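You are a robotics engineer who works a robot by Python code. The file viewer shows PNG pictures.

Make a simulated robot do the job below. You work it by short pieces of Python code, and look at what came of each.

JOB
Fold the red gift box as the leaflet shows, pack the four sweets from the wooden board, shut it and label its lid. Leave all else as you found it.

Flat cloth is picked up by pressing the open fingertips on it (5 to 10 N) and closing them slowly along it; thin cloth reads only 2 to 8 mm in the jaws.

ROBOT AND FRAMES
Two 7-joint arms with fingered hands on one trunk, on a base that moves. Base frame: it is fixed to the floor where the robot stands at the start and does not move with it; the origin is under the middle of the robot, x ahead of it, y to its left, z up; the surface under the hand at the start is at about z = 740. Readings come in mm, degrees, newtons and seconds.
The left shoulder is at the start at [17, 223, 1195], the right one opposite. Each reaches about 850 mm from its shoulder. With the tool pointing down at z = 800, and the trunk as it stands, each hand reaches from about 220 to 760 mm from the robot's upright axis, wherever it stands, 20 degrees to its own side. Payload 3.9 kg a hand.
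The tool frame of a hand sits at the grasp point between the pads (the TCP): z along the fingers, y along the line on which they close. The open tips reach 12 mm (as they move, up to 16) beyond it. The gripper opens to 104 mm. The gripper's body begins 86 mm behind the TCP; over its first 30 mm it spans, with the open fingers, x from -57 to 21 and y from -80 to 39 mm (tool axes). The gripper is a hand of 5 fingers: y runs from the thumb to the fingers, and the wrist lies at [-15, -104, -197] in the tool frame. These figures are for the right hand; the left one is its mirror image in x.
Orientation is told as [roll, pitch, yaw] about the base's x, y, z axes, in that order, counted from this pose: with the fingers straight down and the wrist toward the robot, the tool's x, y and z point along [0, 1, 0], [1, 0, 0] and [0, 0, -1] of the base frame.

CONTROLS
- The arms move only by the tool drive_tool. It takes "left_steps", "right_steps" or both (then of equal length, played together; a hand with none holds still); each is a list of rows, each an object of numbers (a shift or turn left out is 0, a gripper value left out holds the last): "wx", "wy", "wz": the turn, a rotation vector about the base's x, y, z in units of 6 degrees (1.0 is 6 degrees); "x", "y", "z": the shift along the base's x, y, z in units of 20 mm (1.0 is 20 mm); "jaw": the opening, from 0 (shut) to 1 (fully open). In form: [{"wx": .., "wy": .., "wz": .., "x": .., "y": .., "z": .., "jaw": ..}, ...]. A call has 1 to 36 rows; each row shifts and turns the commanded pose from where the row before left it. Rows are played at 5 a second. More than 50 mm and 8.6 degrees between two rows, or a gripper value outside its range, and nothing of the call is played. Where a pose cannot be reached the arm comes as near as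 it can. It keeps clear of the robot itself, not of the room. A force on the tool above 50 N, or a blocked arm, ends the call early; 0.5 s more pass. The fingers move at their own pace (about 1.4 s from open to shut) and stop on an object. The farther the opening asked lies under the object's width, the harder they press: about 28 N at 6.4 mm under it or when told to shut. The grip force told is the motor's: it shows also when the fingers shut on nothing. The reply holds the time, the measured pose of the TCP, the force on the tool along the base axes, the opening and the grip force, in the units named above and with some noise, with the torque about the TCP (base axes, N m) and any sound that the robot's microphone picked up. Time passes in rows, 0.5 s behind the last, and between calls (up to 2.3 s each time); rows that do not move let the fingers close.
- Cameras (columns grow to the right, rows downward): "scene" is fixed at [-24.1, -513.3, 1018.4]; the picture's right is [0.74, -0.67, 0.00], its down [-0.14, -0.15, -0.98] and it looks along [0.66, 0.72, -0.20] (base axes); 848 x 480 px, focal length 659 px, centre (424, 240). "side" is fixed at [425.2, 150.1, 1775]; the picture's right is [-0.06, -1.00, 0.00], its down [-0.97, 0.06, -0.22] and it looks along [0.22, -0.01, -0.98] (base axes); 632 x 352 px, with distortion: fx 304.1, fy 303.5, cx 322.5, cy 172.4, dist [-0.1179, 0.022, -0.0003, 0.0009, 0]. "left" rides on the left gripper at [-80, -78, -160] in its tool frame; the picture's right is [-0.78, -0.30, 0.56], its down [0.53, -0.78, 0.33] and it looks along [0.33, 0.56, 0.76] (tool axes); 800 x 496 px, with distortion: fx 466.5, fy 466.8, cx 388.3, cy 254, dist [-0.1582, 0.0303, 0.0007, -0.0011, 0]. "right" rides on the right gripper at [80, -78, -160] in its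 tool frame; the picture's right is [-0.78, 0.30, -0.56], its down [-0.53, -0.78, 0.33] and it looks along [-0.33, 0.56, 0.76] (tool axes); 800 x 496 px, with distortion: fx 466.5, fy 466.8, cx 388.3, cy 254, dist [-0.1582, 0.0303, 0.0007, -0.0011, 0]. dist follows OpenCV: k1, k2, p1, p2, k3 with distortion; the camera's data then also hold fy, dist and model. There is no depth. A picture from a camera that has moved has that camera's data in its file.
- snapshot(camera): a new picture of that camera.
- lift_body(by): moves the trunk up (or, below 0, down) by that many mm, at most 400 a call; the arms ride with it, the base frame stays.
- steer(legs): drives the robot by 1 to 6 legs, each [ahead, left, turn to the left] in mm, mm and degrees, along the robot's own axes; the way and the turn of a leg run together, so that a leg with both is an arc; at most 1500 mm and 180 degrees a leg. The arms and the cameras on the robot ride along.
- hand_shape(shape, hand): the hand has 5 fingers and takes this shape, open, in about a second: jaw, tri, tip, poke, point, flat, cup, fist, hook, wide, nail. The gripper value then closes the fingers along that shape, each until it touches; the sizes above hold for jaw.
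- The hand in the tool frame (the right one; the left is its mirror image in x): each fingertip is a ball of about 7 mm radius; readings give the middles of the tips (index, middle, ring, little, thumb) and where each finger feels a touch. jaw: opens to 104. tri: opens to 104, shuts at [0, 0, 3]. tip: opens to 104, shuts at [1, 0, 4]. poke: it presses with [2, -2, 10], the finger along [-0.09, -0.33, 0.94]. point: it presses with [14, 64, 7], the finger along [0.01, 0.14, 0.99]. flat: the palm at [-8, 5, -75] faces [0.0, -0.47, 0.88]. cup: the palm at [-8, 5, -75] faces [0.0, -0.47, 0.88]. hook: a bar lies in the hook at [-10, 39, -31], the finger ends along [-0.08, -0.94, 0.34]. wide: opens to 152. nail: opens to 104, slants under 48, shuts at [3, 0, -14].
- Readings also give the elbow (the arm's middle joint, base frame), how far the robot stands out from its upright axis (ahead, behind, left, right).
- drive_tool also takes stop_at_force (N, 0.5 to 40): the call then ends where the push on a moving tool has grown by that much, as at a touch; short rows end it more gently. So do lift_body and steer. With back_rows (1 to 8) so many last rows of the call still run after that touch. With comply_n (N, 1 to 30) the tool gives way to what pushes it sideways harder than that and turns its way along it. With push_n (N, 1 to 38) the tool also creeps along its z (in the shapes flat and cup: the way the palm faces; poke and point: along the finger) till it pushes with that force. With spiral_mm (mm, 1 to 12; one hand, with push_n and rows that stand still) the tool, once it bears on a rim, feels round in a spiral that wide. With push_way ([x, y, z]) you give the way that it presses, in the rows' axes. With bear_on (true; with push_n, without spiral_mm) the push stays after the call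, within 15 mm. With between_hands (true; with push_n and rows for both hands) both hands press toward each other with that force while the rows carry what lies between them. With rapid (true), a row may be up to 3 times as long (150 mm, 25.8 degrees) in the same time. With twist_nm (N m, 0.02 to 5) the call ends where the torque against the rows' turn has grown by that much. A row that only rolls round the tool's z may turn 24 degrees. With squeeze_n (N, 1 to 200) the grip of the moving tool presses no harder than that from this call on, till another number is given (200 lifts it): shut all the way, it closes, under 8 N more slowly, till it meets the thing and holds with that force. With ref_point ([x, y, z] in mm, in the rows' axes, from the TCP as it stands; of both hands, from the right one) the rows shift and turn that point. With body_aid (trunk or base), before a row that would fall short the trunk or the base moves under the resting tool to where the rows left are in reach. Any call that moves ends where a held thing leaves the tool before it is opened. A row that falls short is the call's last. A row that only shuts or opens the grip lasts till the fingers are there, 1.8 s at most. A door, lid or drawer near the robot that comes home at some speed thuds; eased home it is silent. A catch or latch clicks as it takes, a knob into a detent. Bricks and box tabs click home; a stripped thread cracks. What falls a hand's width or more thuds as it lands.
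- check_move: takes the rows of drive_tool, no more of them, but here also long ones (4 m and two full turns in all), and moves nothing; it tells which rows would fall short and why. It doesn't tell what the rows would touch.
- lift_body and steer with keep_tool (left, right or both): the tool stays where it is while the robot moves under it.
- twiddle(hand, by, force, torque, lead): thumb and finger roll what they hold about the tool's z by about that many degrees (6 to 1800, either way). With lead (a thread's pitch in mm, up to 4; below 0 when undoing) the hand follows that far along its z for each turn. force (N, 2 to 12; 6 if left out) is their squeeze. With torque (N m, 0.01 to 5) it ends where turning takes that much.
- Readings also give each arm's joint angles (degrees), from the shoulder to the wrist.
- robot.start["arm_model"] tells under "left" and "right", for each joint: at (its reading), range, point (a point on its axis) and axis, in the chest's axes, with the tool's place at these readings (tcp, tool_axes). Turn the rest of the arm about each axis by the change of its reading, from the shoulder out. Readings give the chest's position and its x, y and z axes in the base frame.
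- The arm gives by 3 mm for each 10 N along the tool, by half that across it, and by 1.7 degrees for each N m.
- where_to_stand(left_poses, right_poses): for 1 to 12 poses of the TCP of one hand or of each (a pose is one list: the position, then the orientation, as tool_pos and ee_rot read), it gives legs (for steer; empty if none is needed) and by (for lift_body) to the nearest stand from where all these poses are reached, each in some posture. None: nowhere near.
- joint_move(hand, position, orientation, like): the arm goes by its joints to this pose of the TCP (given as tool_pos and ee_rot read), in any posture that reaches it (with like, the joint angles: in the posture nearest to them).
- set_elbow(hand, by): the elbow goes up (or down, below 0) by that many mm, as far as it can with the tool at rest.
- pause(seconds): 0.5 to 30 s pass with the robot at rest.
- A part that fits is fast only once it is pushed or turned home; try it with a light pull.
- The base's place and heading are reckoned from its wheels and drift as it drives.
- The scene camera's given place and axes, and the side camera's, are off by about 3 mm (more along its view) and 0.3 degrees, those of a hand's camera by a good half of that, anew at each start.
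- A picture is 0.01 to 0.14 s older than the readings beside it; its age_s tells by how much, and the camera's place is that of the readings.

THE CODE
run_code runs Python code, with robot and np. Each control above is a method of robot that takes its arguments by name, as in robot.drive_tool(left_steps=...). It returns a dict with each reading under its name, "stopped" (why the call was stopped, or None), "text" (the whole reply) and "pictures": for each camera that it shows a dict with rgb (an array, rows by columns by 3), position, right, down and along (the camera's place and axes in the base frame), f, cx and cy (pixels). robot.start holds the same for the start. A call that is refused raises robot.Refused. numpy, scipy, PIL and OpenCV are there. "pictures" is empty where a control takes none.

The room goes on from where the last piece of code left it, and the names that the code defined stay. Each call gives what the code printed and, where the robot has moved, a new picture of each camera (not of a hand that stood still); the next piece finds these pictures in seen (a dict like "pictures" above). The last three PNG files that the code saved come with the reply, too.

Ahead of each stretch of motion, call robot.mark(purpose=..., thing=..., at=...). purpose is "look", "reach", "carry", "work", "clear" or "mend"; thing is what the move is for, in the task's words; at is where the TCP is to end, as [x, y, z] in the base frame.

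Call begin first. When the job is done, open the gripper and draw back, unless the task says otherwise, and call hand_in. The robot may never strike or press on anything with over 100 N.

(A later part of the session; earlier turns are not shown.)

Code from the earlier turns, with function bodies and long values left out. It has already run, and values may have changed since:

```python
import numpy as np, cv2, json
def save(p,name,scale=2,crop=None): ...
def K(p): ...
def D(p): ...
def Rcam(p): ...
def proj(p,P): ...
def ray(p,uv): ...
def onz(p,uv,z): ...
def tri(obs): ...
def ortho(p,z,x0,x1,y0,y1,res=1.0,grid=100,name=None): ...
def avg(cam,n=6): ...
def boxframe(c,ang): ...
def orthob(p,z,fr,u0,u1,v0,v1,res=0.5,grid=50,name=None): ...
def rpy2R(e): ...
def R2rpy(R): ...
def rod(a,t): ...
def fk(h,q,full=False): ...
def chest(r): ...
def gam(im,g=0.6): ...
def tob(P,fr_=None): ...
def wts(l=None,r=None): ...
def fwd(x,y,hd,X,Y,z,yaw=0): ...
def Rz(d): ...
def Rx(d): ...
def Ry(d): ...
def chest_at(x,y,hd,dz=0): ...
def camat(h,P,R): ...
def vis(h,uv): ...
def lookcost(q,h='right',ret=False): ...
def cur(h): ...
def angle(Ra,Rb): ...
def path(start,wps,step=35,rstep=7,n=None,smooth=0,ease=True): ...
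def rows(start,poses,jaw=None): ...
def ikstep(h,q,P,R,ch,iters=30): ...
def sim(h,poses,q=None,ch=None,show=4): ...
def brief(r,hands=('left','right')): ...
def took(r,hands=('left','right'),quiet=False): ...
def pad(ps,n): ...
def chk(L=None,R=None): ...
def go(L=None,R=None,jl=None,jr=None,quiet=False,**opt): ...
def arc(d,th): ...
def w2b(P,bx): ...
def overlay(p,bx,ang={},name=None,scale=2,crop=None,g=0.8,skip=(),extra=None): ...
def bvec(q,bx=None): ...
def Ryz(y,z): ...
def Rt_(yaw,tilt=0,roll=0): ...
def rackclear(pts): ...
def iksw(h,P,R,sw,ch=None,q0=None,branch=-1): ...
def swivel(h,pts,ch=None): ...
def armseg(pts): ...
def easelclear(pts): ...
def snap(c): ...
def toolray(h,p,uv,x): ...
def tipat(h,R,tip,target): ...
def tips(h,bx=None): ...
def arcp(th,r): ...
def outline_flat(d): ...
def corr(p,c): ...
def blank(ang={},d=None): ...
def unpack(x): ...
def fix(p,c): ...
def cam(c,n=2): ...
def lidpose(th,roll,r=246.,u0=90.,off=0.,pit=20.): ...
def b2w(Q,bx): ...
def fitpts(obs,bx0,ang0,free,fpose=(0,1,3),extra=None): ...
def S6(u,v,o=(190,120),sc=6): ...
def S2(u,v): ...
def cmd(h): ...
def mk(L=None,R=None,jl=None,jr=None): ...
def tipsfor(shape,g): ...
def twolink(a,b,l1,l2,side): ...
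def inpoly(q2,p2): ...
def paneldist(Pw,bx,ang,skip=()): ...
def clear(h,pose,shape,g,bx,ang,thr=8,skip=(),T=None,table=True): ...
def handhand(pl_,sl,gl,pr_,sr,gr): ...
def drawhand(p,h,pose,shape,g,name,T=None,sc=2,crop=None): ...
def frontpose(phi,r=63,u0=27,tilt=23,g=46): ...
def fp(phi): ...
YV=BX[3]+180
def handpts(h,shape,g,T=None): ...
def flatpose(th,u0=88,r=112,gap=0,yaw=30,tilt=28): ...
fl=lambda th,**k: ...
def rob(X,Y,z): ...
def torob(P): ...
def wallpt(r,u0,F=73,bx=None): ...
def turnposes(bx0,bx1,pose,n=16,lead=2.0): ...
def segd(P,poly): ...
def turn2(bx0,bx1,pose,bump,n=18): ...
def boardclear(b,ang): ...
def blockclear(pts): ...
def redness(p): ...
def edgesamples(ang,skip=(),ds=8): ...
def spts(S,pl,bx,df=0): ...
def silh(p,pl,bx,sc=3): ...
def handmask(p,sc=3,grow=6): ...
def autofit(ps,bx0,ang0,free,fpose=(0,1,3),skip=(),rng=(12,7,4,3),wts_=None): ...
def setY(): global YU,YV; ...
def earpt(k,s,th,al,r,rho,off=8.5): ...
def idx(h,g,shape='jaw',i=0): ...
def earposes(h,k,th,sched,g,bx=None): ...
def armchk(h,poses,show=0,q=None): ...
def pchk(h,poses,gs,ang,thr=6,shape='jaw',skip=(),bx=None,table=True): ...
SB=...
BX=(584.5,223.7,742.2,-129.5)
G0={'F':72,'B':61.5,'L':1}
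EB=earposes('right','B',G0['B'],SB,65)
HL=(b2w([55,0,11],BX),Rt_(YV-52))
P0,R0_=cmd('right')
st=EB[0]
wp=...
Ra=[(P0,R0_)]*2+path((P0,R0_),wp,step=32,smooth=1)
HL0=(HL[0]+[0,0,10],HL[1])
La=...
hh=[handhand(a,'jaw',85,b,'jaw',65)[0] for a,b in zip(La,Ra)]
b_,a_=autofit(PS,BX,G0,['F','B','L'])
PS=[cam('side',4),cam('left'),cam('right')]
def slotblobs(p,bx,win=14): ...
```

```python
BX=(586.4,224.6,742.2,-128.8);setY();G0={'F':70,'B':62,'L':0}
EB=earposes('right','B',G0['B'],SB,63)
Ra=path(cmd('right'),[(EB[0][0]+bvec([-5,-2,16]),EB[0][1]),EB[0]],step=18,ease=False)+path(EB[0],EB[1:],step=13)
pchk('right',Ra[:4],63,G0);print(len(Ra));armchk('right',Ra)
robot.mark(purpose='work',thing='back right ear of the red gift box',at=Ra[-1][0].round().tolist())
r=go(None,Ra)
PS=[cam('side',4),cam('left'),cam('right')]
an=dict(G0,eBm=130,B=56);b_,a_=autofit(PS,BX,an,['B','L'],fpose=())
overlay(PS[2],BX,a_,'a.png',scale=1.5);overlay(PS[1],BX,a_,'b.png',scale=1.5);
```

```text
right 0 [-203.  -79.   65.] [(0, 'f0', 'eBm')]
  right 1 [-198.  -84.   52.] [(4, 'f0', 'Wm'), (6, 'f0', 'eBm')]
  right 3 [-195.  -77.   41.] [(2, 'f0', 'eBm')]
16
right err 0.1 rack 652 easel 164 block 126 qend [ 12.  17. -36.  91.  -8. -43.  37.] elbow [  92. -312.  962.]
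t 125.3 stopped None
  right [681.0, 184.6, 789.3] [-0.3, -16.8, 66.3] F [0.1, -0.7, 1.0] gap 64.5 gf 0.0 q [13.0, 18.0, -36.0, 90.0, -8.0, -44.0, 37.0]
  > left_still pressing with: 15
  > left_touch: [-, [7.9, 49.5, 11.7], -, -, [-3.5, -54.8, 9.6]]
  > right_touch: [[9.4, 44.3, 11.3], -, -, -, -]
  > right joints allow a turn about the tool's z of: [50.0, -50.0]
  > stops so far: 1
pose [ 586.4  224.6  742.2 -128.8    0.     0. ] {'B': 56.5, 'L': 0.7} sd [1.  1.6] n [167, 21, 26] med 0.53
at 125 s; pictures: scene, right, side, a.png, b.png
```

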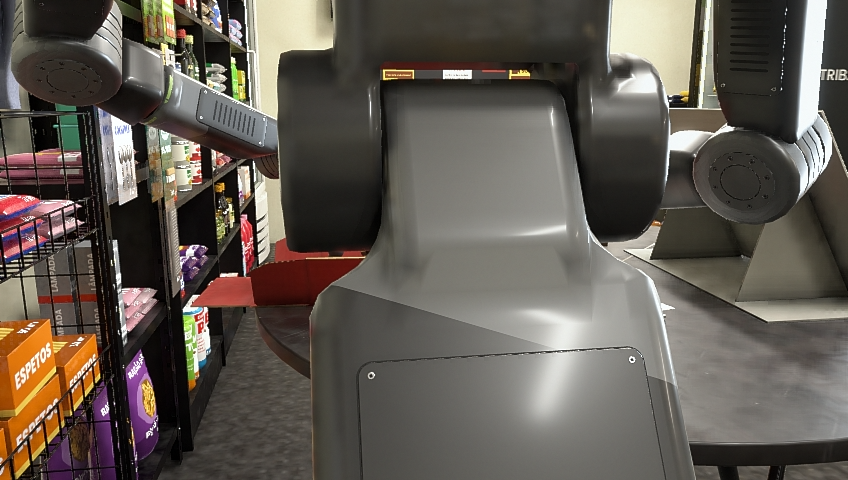

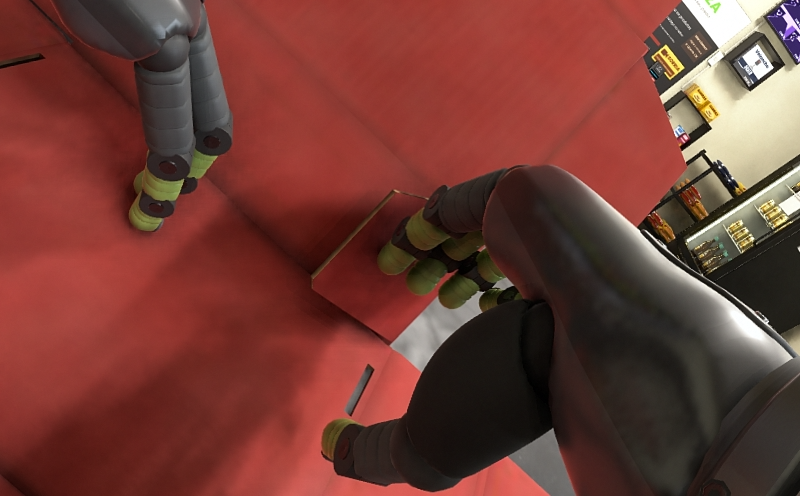

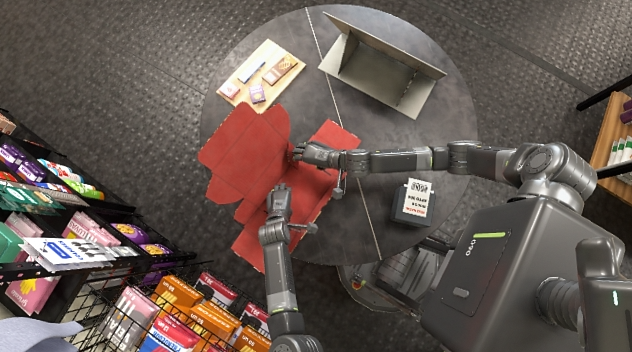

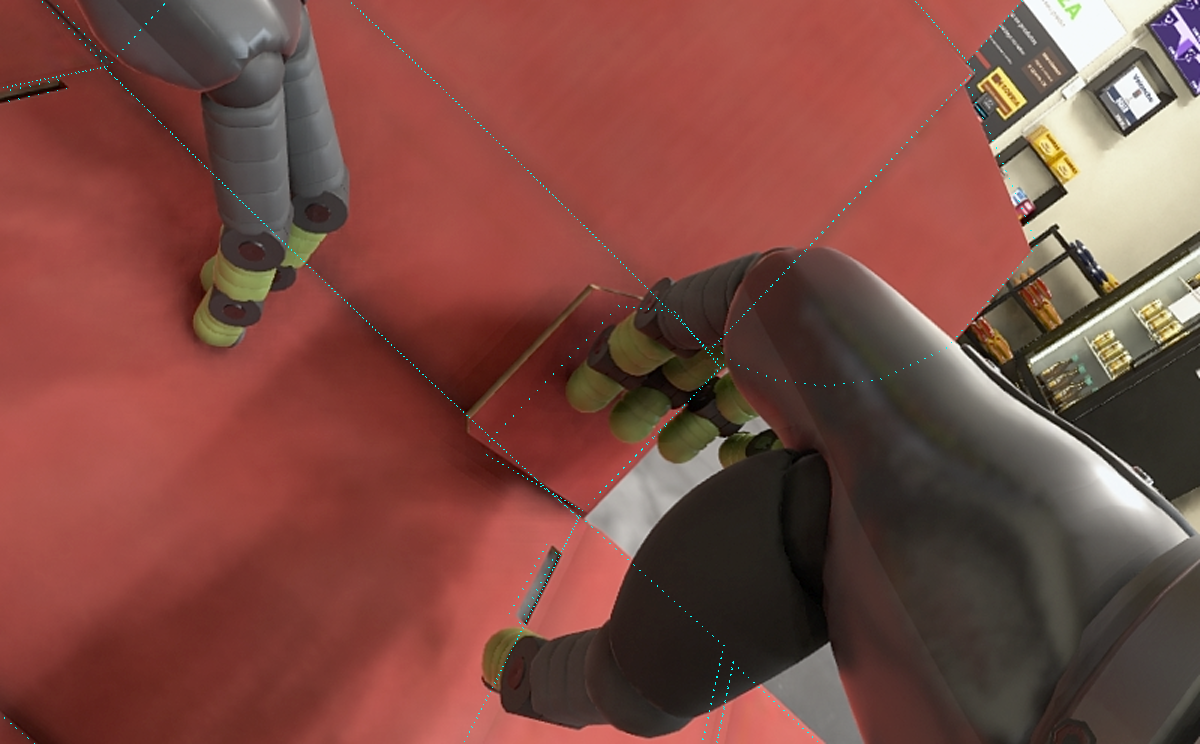

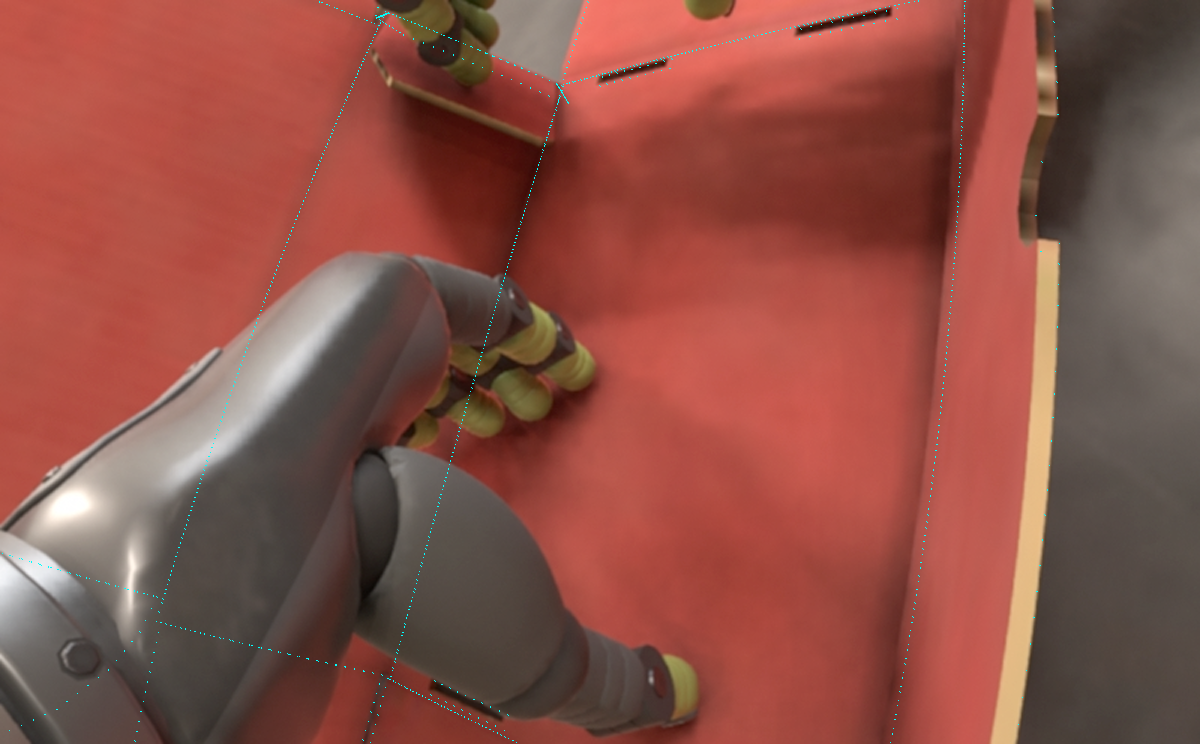

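```python
def earposes2(h,k,th,sched,gs,bx=None): return [earposes(h,k,th,[s_],g_,bx)[0] for s_,g_ in zip(sched,gs)]
def interp_sched(sched,gs,als):
    A=np.array(sched,float);return [tuple(np.interp(a,A[:,0],A[:,j]) for j in range(7)) for a in als],[float(np.interp(a,A[:,0],gs)) for a in als]
SF=[(-18,54,55,10,17,0,0),(0,54,55,10,17,0,0),(20,54,53,10,17,0,0),(45,52,52,8,17,0,0),(70,50,52,5,17,0,0),(90,50,52,2,17,0,0),(110,50,52,0,17,0,0),(125,50,52,0,17,0,0),(138,50,52,0,17,0,0)]
GF=[60,60,60,60,58,56,52,44,36]
ALS=[-18,-6,8,22,36,50,64,78,92,105,117,127,134,138]
def front_from_back(h,an):
    s=-1 if h=='right' else 1
    sc,gs=interp_sched(SF,GF,ALS);EF=earposes2(h,'F',G0['F'],sc,gs)
    rel=earposes(h,'B',G0['B'],[(118,48,60,15,15,0,-3),(95,62,66,14,14,0,0)],62)
    Rm=Rt_(YV-s*12,15)
    wp=rel+[(tipat(h,Rm,idx(h,60),b2w([s*158,30,102],BX)),Rm),(tipat(h,EF[0][1],idx(h,60),b2w([s*172,108,98],BX)),EF[0][1]),(EF[0][0]+bvec([0,5,22]),EF[0][1]),EF[0]]
    A=path(cmd(h),wp[:2],step=22,ease=False)+path(wp[1],wp[2:],step=30,smooth=1,ease=False)
    return A+EF[1:],[62]*3+[60]*(len(A)-3)+gs[1:],len(A)
Ra,gs,na=front_from_back('right',None)
pchk('right',Ra[:na],gs,dict(G0,eBm=70));armchk('right',Ra,5);chk(None,Ra)
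print(min(handhand(cur('left'),'jaw',85,b,'jaw',60)[0] for b in Ra),len(Ra))
```

```text
right 0 [-110.  -22.   59.] [(-5, 'f3', 'eBm'), (0, 'f2', 'eBm')]
  right 1 [-123.  -17.   70.] [(-8, 'f2', 'eBm')]
  right 2 [-137.  -14.   80.] [(-5, 'f1', 'eBm'), (5, 'f2', 'eBm')]
  right 10 [-181.  156.   35.] [(3, 'f1', 'eFm'), (5, 'f0', 'eFm'), (5, 'f2', 'eFm')]
right 0 [ 13.  20. -36.  94.  -4. -47.  36.] err 0 0 elbow [ 638. -277.  966.]
right 5 [ -3.  31. -31. 117.  -6. -54.  40.] err 0 0 elbow [ 643. -375.  980.]
right 10 [-23.  28. -28. 117. -28. -41.  51.] err 0 0 elbow [ 574. -454.  990.]
right 15 [-12.  26. -29. 115. -22. -48.  48.] err 0 0 elbow [ 593. -404.  971.]
right 20 [ -7.  11. -33. 109. -33. -57.  49.] err 0 0 elbow [ 538. -341.  944.]
right 23 [ -7.   9. -34. 108. -35. -57.  50.] err 0 0 elbow [ 527. -332.  942.]
right err 0.1 rack 597 easel 214 block 107 qend [ -7.   9. -34. 108. -35. -57.  50.] elbow [ -16. -264.  942.]
check: every row is in reach
right fingertips at the last pose, as now bent (base frame): [[626.0, 137.0, 807.0], [639.0, 127.0, 807.0], [651.0, 115.0, 811.0], [661.0, 104.0, 822.0], [582.0, 74.0, 784.0]]
77 24
at 125 s; pictures: scene, side
```

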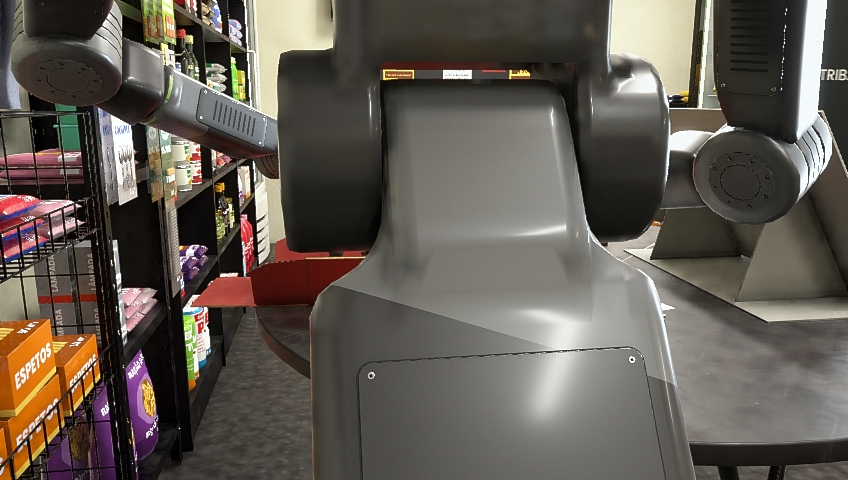

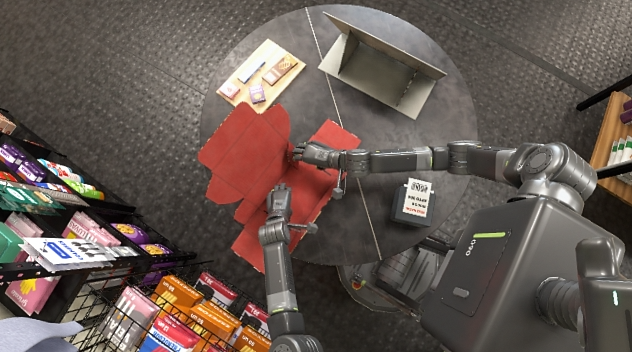

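```python
robot.mark(purpose='work',thing='front right ear of the red gift box',at=Ra[-1][0].round().tolist())
r=go(None,Ra,jr=[(g_+1)/104 for g_ in gs])
print(tips('right'))
PS=[cam('side',4),cam('left'),cam('right')]
an=dict(G0,eBm=70,eFm=138);b_,a_=autofit(PS,BX,an,['B','L','eBm','F'],fpose=())
overlay(PS[2],BX,a_,'a.png',scale=1.5);overlay(PS[1],BX,a_,'b.png',scale=1.5);
```

```text
t 130.5 stopped None
  right [612.7, 97.6, 806.4] [-0.1, -18.8, 49.5] F [7.8, -15.6, 13.8] gap 38.0 gf 0.1 q [-6.0, 12.0, -36.0, 109.0, -37.0, -60.0, 55.0]
  > left_still pressing with: 15
  > left_touch: [[-9.5, 53.5, 10.5], [10.1, 50.1, 10.8], -, -, [-0.8, -55.4, 9.3]]
  > right_touch: [-, [-14.0, 43.2, -1.1], -, -, -]
  > right joints allow a turn about the tool's z of: [20.0, -300.0]
  > stops so far: 1
[[ -95.5   58.    68.6]
 [-116.8   56.8   68.5]
 [-129.3   58.5   72.1]
 [-142.7   61.7   84.4]
 [ -99.2  106.9   53.2]]
pose [ 586.4  224.6  742.2 -128.8    0.     0. ] {'B': 47.7, 'L': 31.4, 'eBm': 86.5, 'F': 70.0} sd [ 1.3  2.1  0.6 33.3] n [73, 7] med 1.79
at 131 s; pictures: scene, right, side, a.png, b.png
```

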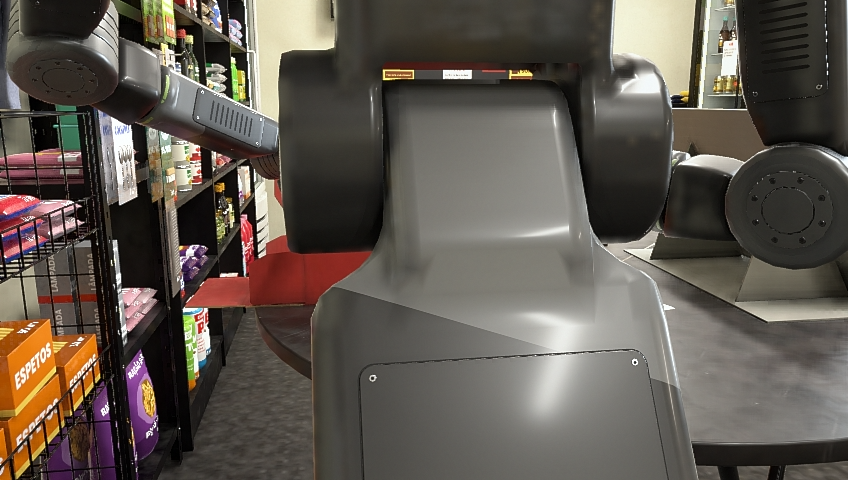

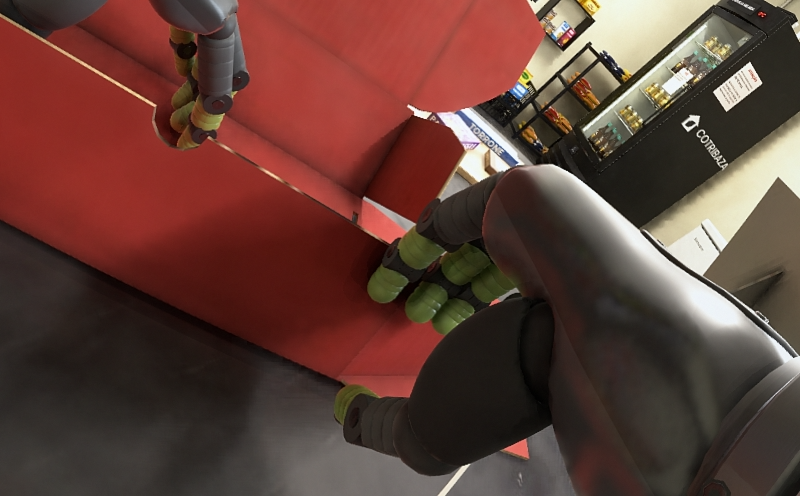

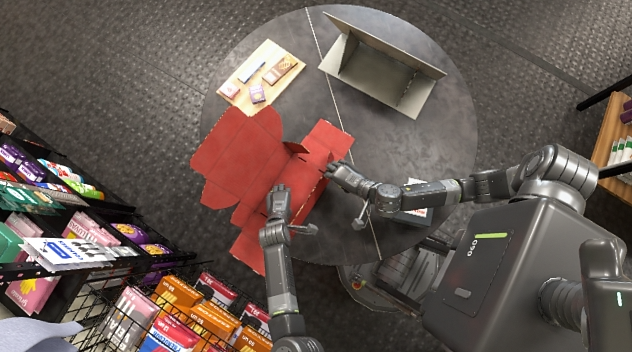

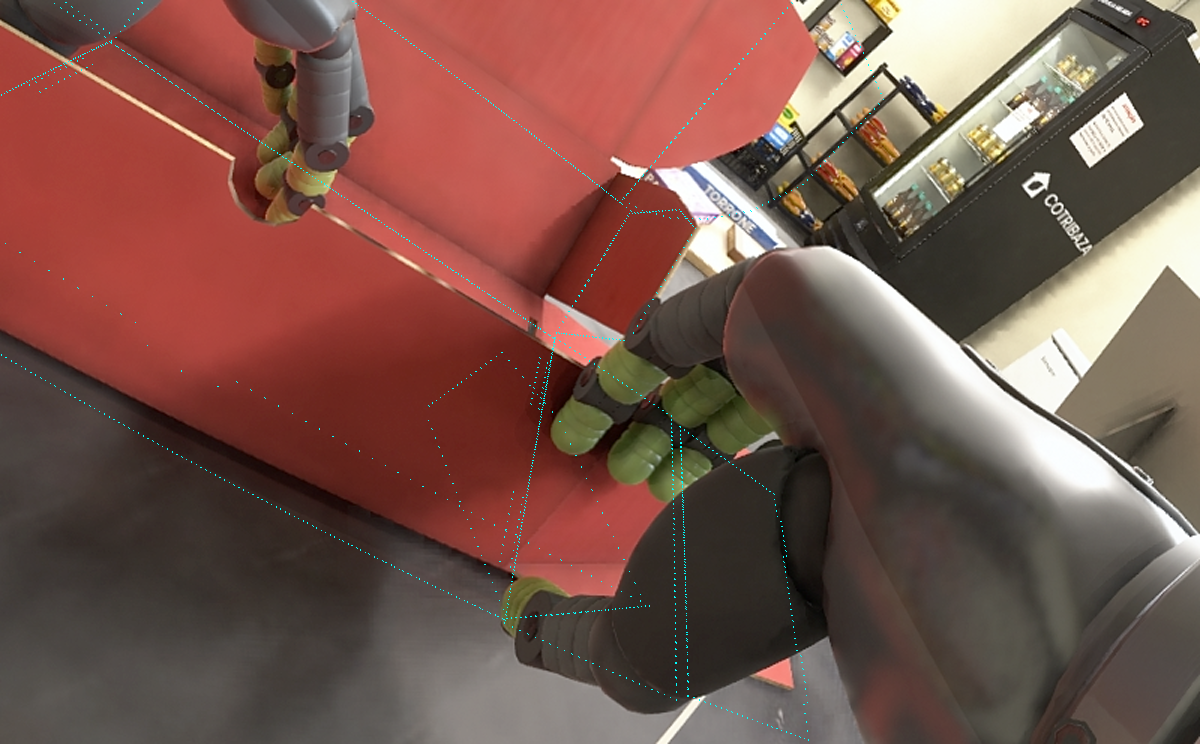

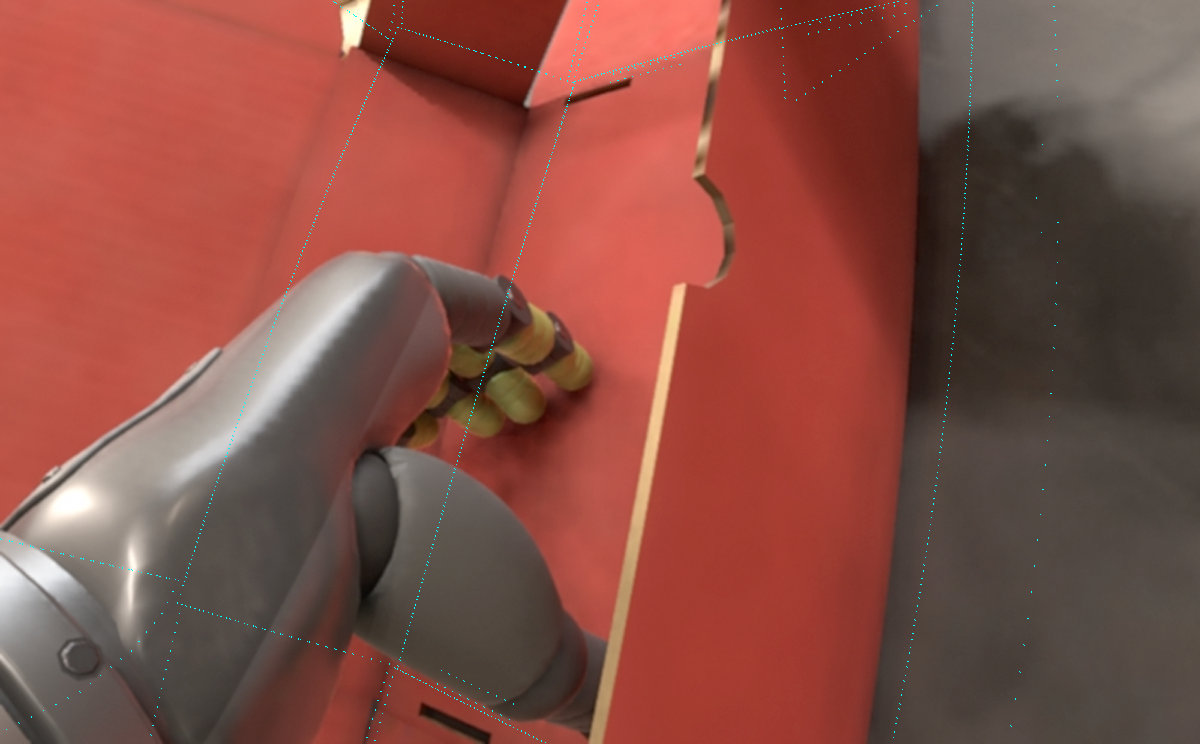

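```python
S15=lambda x,y:(np.array([x,y])+0.5)/1.5-0.5
obs=[(PS[2],'F',3,S15(232,157)),(PS[2],'F',7,S15(322,205)),(PS[2],'base',0,S15(545,295)),(PS[1],'base',0,S15(527,106)),(PS[1],'F',3,S15(680,286)),(PS[1],'F',7,S15(700,176)),(PS[1],'slotp-1',(3),S15(422,706)),(PS[2],'Im',2,S15(793,688))]
b_,a_=fitpts(obs,BX,dict(G0,F=105,eBm=70),['F'])
a_['eFm']=15
b_,a_=autofit(PS,b_,a_,['B','L','eBm','F'],rng=(12,8,5,3))
overlay(PS[2],b_,a_,'a.png',scale=2);overlay(PS[0],b_,a_,'b.png',scale=5,crop=(180,100,400,330));
print(tips('right',b_),tips('left',b_))
```

```text
pose [ 584.4  240.5  742.2 -126.4    0.     0. ] {'F': 105.0} res [3.2 8.3 9.2 9.4 1.1 1.  3.5 2.3]
pose [ 582.8  239.7  742.2 -125.7    0.     0. ] {'B': 56.2, 'L': 0.5, 'eBm': 71.9, 'F': 105.0} sd [ 0.5  0.4  0.1  1.2  1.7  0.9 33.3] n [214, 54, 73] med 0.53
[[-103.9   73.2   68.6]
 [-125.2   73.1   68.5]
 [-137.7   75.5   72.1]
 [-150.9   79.4   84.4]
 [-104.9  122.3   53.2]] [[ -0.4 -19.1  11.3]
 [ 10.7 -34.6  12.8]
 [ 16.9 -48.9  15.9]
 [ 26.7 -58.7  31.4]
 [ 84.6  31.    9.2]]
at 131 s; pictures: a.png, b.png
```

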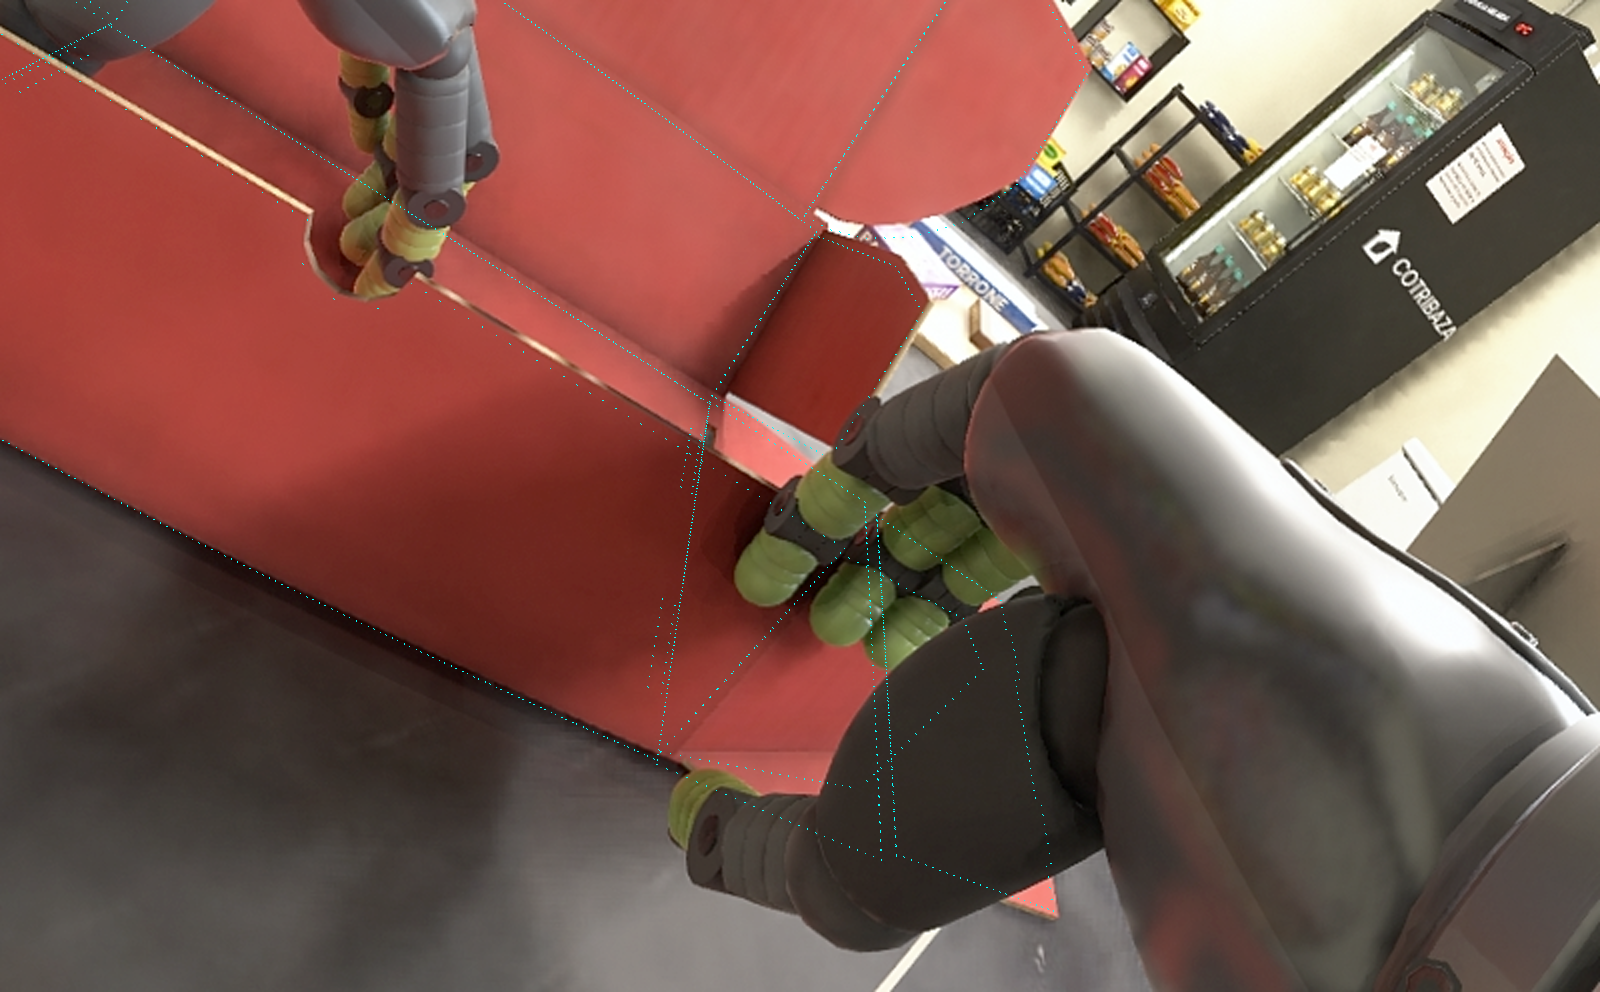

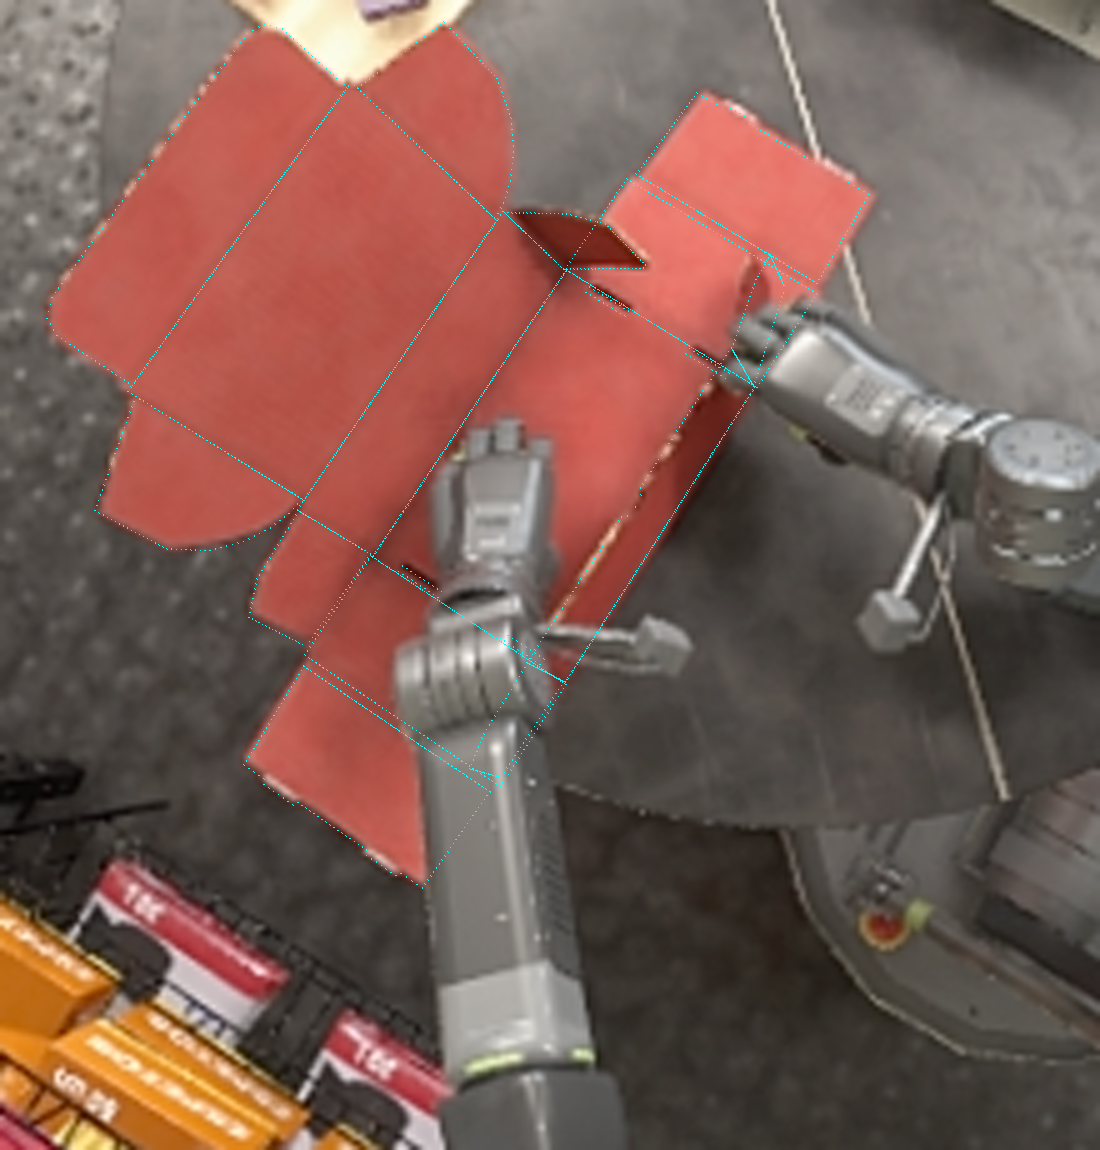

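```python
BX=(582.8,239.7,742.2,-125.7);setY();G0={'F':73,'B':56,'L':0.5,'eBm':72}
CMD={'left':None,'right':Ra[-1]}
_cmd0=cmd
def cmd(h): return CMD[h] if CMD[h] is not None else _cmd0(h)
_took0=took
def took(r,hands=('left','right'),quiet=False):
    for h in hands: CMD[h]=None
    return _took0(r,hands,quiet)
def go(L=None,R=None,jl=None,jr=None,quiet=False,**opt):
    r=robot.drive_tool(**mk(L,R,jl,jr),**opt);took(r,[h for h,x in (('left',L),('right',R)) if x],quiet)
    plain=r['stopped'] is None and not any(k in opt for k in('push_n','comply_n','ref_point','body_aid')) and 'short' not in r['text']
    for h,x in (('left',L),('right',R)):
        if x and plain and np.linalg.norm(r[h+'_wrist_force'])>2.5: CMD[h]=x[-1]
    return r
def contact(h,pose,g,k,ang,shape='jaw',bx=None):
    bx=bx or BX;P,Rr,N=handpts(h,shape,g);Pw=pose[0]+P@pose[1].T;d=paneldist(Pw,bx,ang)[k]-Rr-1;i=d.argmin();o,e,t,n=blank(ang)[1][k];q=w2b(Pw[i],bx)-o
    return round(float(d[i]),1),str(N[i]),round(float(q@e)),round(float(q@t)),round(float(q@n))
SF=[(-14,30,67,10,12,24,0),(0,30,67,10,12,24,0),(20,30,66,10,12,24,4),(45,32,63,8,13,20,4),(70,38,58,5,15,12,2),(90,44,54,2,17,5,0),(110,50,52,0,17,0,0),(125,50,52,0,17,0,0),(138,50,52,0,17,0,0)]
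GF=[60,60,60,60,60,58,52,44,36]
sc,gs=interp_sched(SF,GF,ALS[1:]);EF=earposes2('right','F',73,sc,gs)
for s_,g_,p in zip(sc,gs,EF):
    an=dict(G0,eFm=s_[0],F=73+s_[6]);print(round(s_[0]),w2b(p[0],BX).round(),contact('right',p,g_,'eFm',an),clear('right',p,'jaw',g_,BX,an,thr=8,skip=('eFm',))[:3])
print(w2b(EF[0][0]+EF[0][1]@np.array([-15,-104,-197]),BX))
armchk('right',EF,4);
```

```text
-6 [-198.  137.   17.] (-8.1, 'f0', 42, 70, 1) [(2, 'th', 'table')]
8 [-200.  121.   22.] (-8.0, 'f0', 43, 72, -1) [(7, 'th', 'table')]
22 [-197.  104.   26.] (-8.5, 'f0', 48, 75, -1) []
36 [-189.   91.   30.] (-6.1, 'f0', 49, 74, -3) []
50 [-177.   81.   35.] (-3.8, 'f0', 51, 72, -6) []
64 [-163.   76.   40.] (-2.3, 'f0', 55, 69, -7) []
78 [-148.   74.   46.] (-1.2, 'f0', 59, 66, -8) []
92 [-133.   75.   51.] (-0.3, 'f0', 64, 63, -9) []
105 [-120.   76.   55.] (0.2, 'f0', 48, 53, -8) [(7, 'th', 'F')]
117 [-109.   76.   57.] (0.2, 'f0', 50, 52, -8) [(4, 'th', 'F')]
127 [-101.   77.   56.] (0.2, 'f0', 50, 52, -8) [(2, 'th', 'F')]
134 [-95.  78.  56.] (0.2, 'f0', 50, 52, -9) [(1, 'th', 'F')]
138 [-93.  79.  56.] (0.2, 'f0', 50, 52, -9) [(1, 'th', 'F')]
[-314.75408911  256.68348834  165.60050994]
right 0 [ -5.  48. -40. 102.  13. -15.  54.] err 0 0 elbow [ 700. -427. 1037.]
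right 4 [  2.  40. -39. 102.   8. -28.  53.] err 0 0 elbow [ 689. -385. 1009.]
right 8 [ -1.  18. -37. 106. -26. -55.  53.] err 0 0 elbow [ 587. -334.  951.]
right 12 [ -0.  13. -39. 104. -30. -58.  53.] err 0 0 elbow [ 566. -316.  945.]
right err 0.1 rack 599 easel 161 block 102 qend [ -0.  13. -39. 104. -30. -58.  53.] elbow [  19. -288.  945.]
at 131 s; pictures: none, as the robot has not moved
```

```python
SF=[(-14,38,63,8,14,15,0),(0,38,63,8,14,15,0),(20,38,63,8,14,15,4),(45,38,61,7,14,14,5),(70,41,57,5,15,10,2),(90,45,54,2,17,5,0),(110,50,52,0,17,0,0),(125,50,52,0,17,0,0),(138,50,52,0,17,0,0)]
sc,gs=interp_sched(SF,GF,[-4,8,20,32,44,56,68,80,92,105,117,127,134,138]);EF=earposes2('right','F',73,sc,gs)
for s_,g_,p in list(zip(sc,gs,EF))[:7]:
    an=dict(G0,eFm=s_[0],F=73+s_[6]);print(round(s_[0]),w2b(p[0],BX).round(),contact('right',p,g_,'eFm',an),clear('right',p,'jaw',g_,BX,an,thr=8,skip=('eFm',))[:3])
R_=Rt_(YV+2,17,3)
wp=[(tipat('right',R_,idx('right',45),b2w([-118,92,66],BX)),R_),(tipat('right',R_,idx('right',58),b2w([-140,114,60],BX)),Rt_(YV+5,16,8)),(EF[0][0]+bvec([0,4,2]),EF[0][1])]
Ra=path(cmd('right'),wp,step=22,smooth=1);print(len(Ra),[w2b(p[0],BX).round().tolist() for p in Ra])
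robot.mark(purpose='mend',thing='front right ear of the red gift box',at=Ra[-1][0].round().tolist())
r=go(None,Ra,jr=[0.42,0.48,0.55]+[61/104]*(len(Ra)-3))
PS=[cam('side',4),cam('left'),cam('right')]
b_,a_=autofit(PS,BX,dict(G0,eFm=14),['B','L','eBm','F','eFm'],rng=(12,8,5,3))
overlay(PS[2],b_,a_,'a.png',scale=1.5);overlay(PS[0],b_,a_,'b.png',scale=5,crop=(180,100,400,330));
```

```text
-4 [-193.  138.   25.] (-8.4, 'f0', 52, 65, 0) []
8 [-195.  124.   29.] (-8.5, 'f0', 56, 68, 1) []
20 [-193.  109.   33.] (-9.1, 'f0', 62, 71, -1) []
32 [-188.   97.   35.] (-7.1, 'f0', 62, 71, -2) []
44 [-180.   87.   38.] (-5.2, 'f0', 57, 69, -4) []
56 [-170.   80.   41.] (-3.9, 'f0', 58, 68, -6) []
68 [-159.   77.   45.] (-2.5, 'f0', 60, 67, -7) []
7 [[-109.0, 106.0, 58.0], [-122.0, 119.0, 59.0], [-135.0, 134.0, 56.0], [-150.0, 145.0, 51.0], [-166.0, 146.0, 42.0], [-182.0, 143.0, 33.0], [-193.0, 142.0, 27.0]]
t 133.0 stopped None
  right [653.6, 12.2, 768.5] [15.3, -14.3, 62.2] F [-0.9, -1.3, -1.1] gap 60.2 gf 0.1 q [-12.0, 41.0, -32.0, 110.0, -4.0, -27.0, 57.0]
  > left_still pressing with: 15
  > left_touch: [-, [8.9, 50.1, 12.2], -, -, [-1.7, -56.1, 10.6]]
  > right joints allow a turn about the tool's z of: [80.0, -300.0]
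  > stops so far: 1
pose [ 582.   237.5  742.2 -126.2    0.     0. ] {'B': 57.6, 'L': -1.9, 'eBm': 72.0, 'F': 73.8, 'eFm': -1.4} sd [0.5 0.5 0.1 0.8 1.2 0.6 0.3 1.2] n [191, 13, 92] med 0.45
at 133 s; pictures: scene, right, side, a.png, b.png
```

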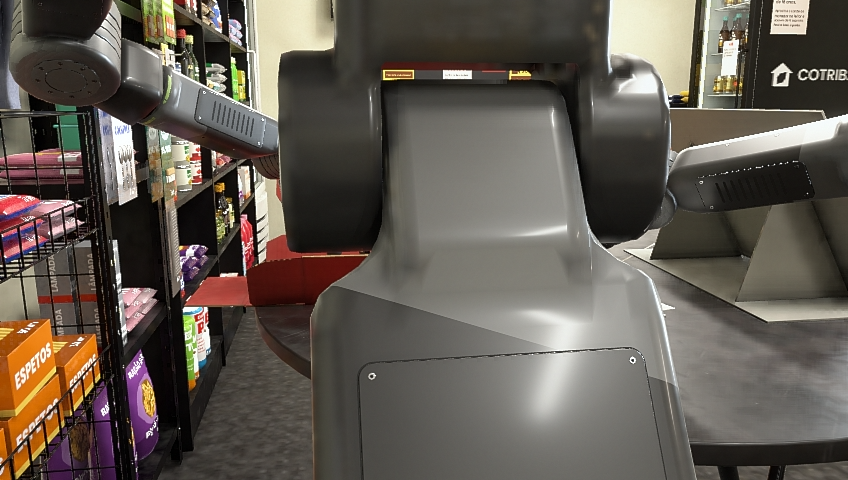

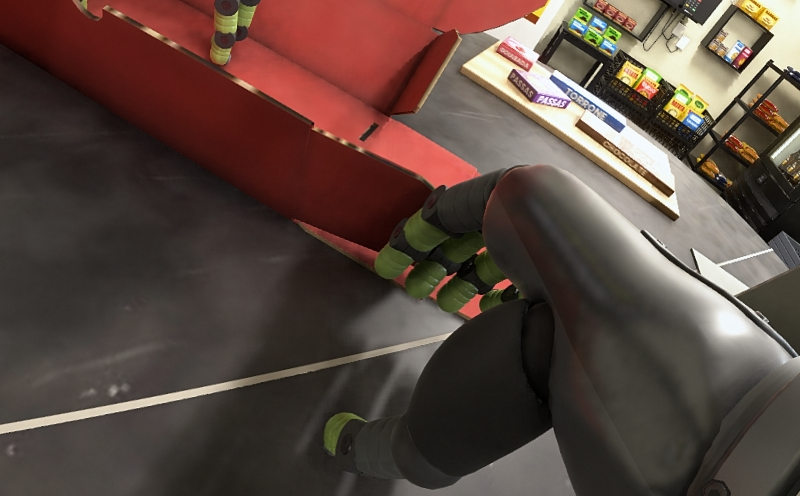

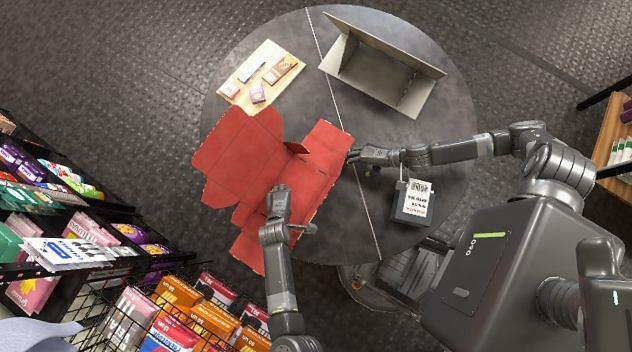

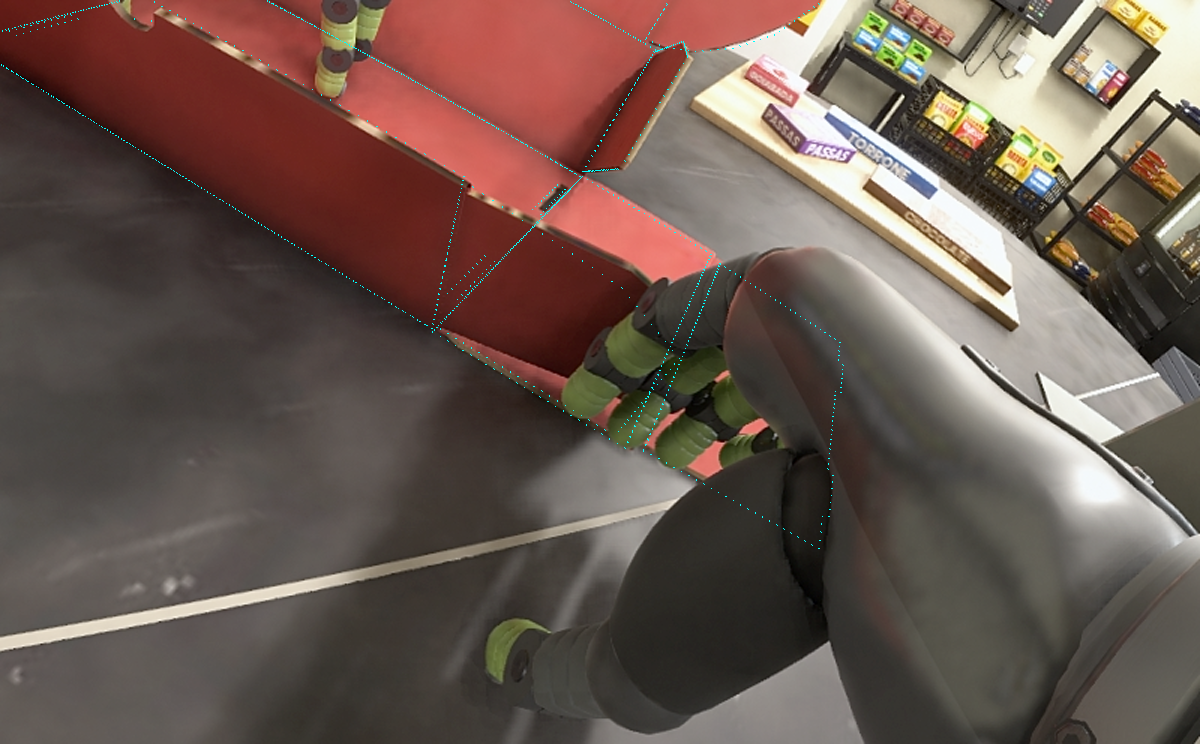

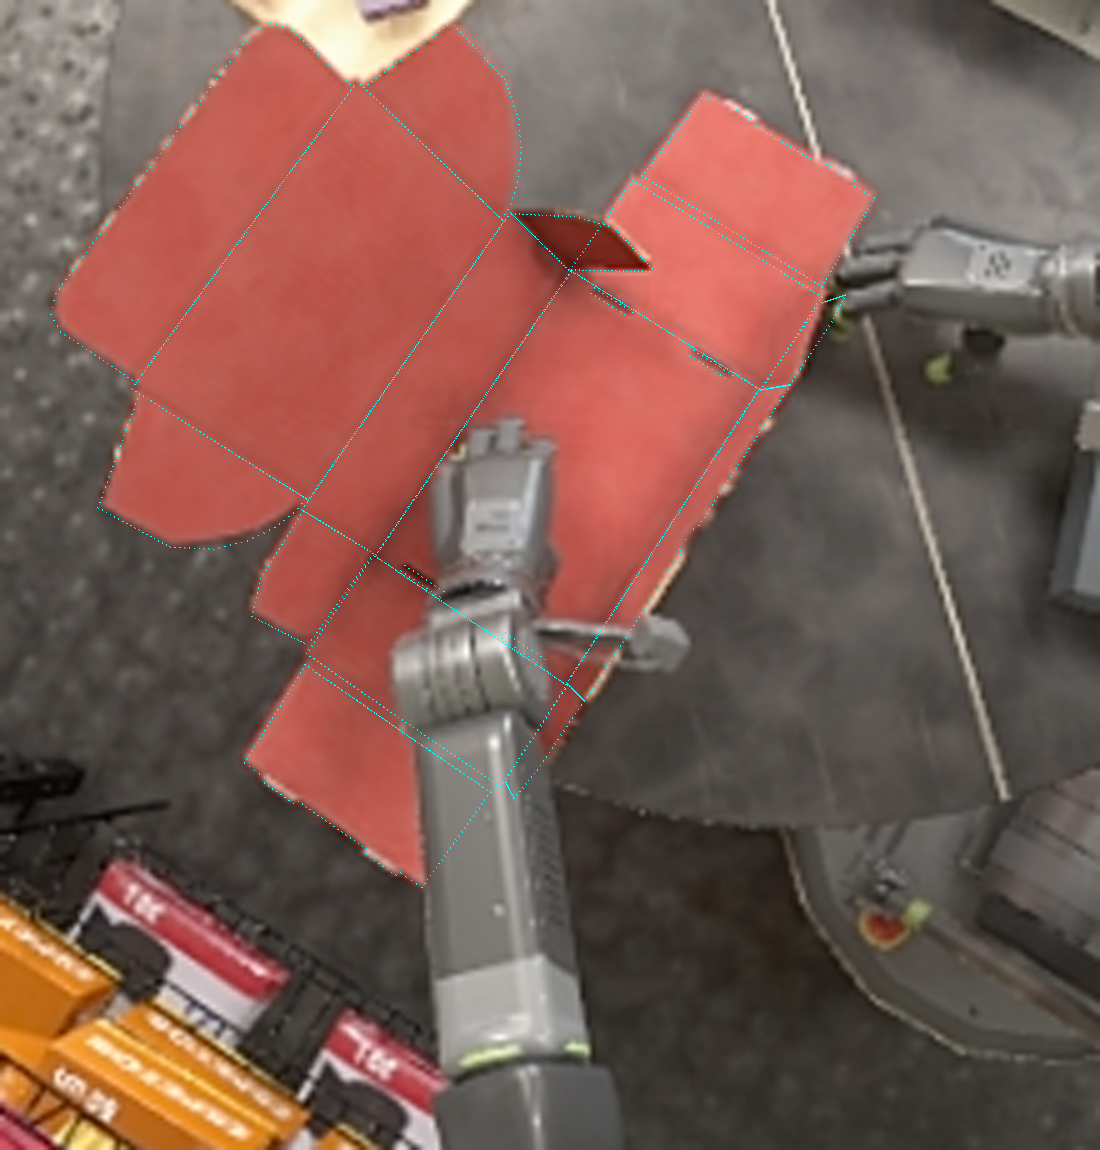

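```python
BX=(582.3,238.0,742.2,-126.1);setY();G0={'F':73,'B':57,'L':0,'eBm':72}
sc,gs=interp_sched(SF,GF,[8,20,32,44,56,68,80,92,105,117,127,134,138]);EF=earposes2('right','F',73,sc,gs)
robot.mark(purpose='work',thing='front right ear of the red gift box',at=EF[-1][0].round().tolist())
r=go(None,EF[:5],stop_at_force=6)
PS=[cam('side',4),cam('left'),cam('right')]
overlay(PS[2],BX,dict(G0,F=78,eFm=62),'a.png',scale=1.5);
```

```text
t 136.4 stopped None
  right [674.8, 73.8, 784.4] [12.4, -14.4, 60.1] F [0.7, -1.3, 0.4] gap 60.1 gf 0.0 q [-0.0, 37.0, -37.0, 106.0, -2.0, -37.0, 55.0]
  > left_still pressing with: 15
  > left_touch: [-, [8.8, 49.9, 11.6], -, -, [-1.5, -57.3, 10.7]]
  > right_touch: [[13.0, 49.5, -9.8], -, -, -, -]
  > right joints allow a turn about the tool's z of: [90.0, -310.0]
  > stops so far: 1
at 136 s; pictures: scene, right, side, a.png
```

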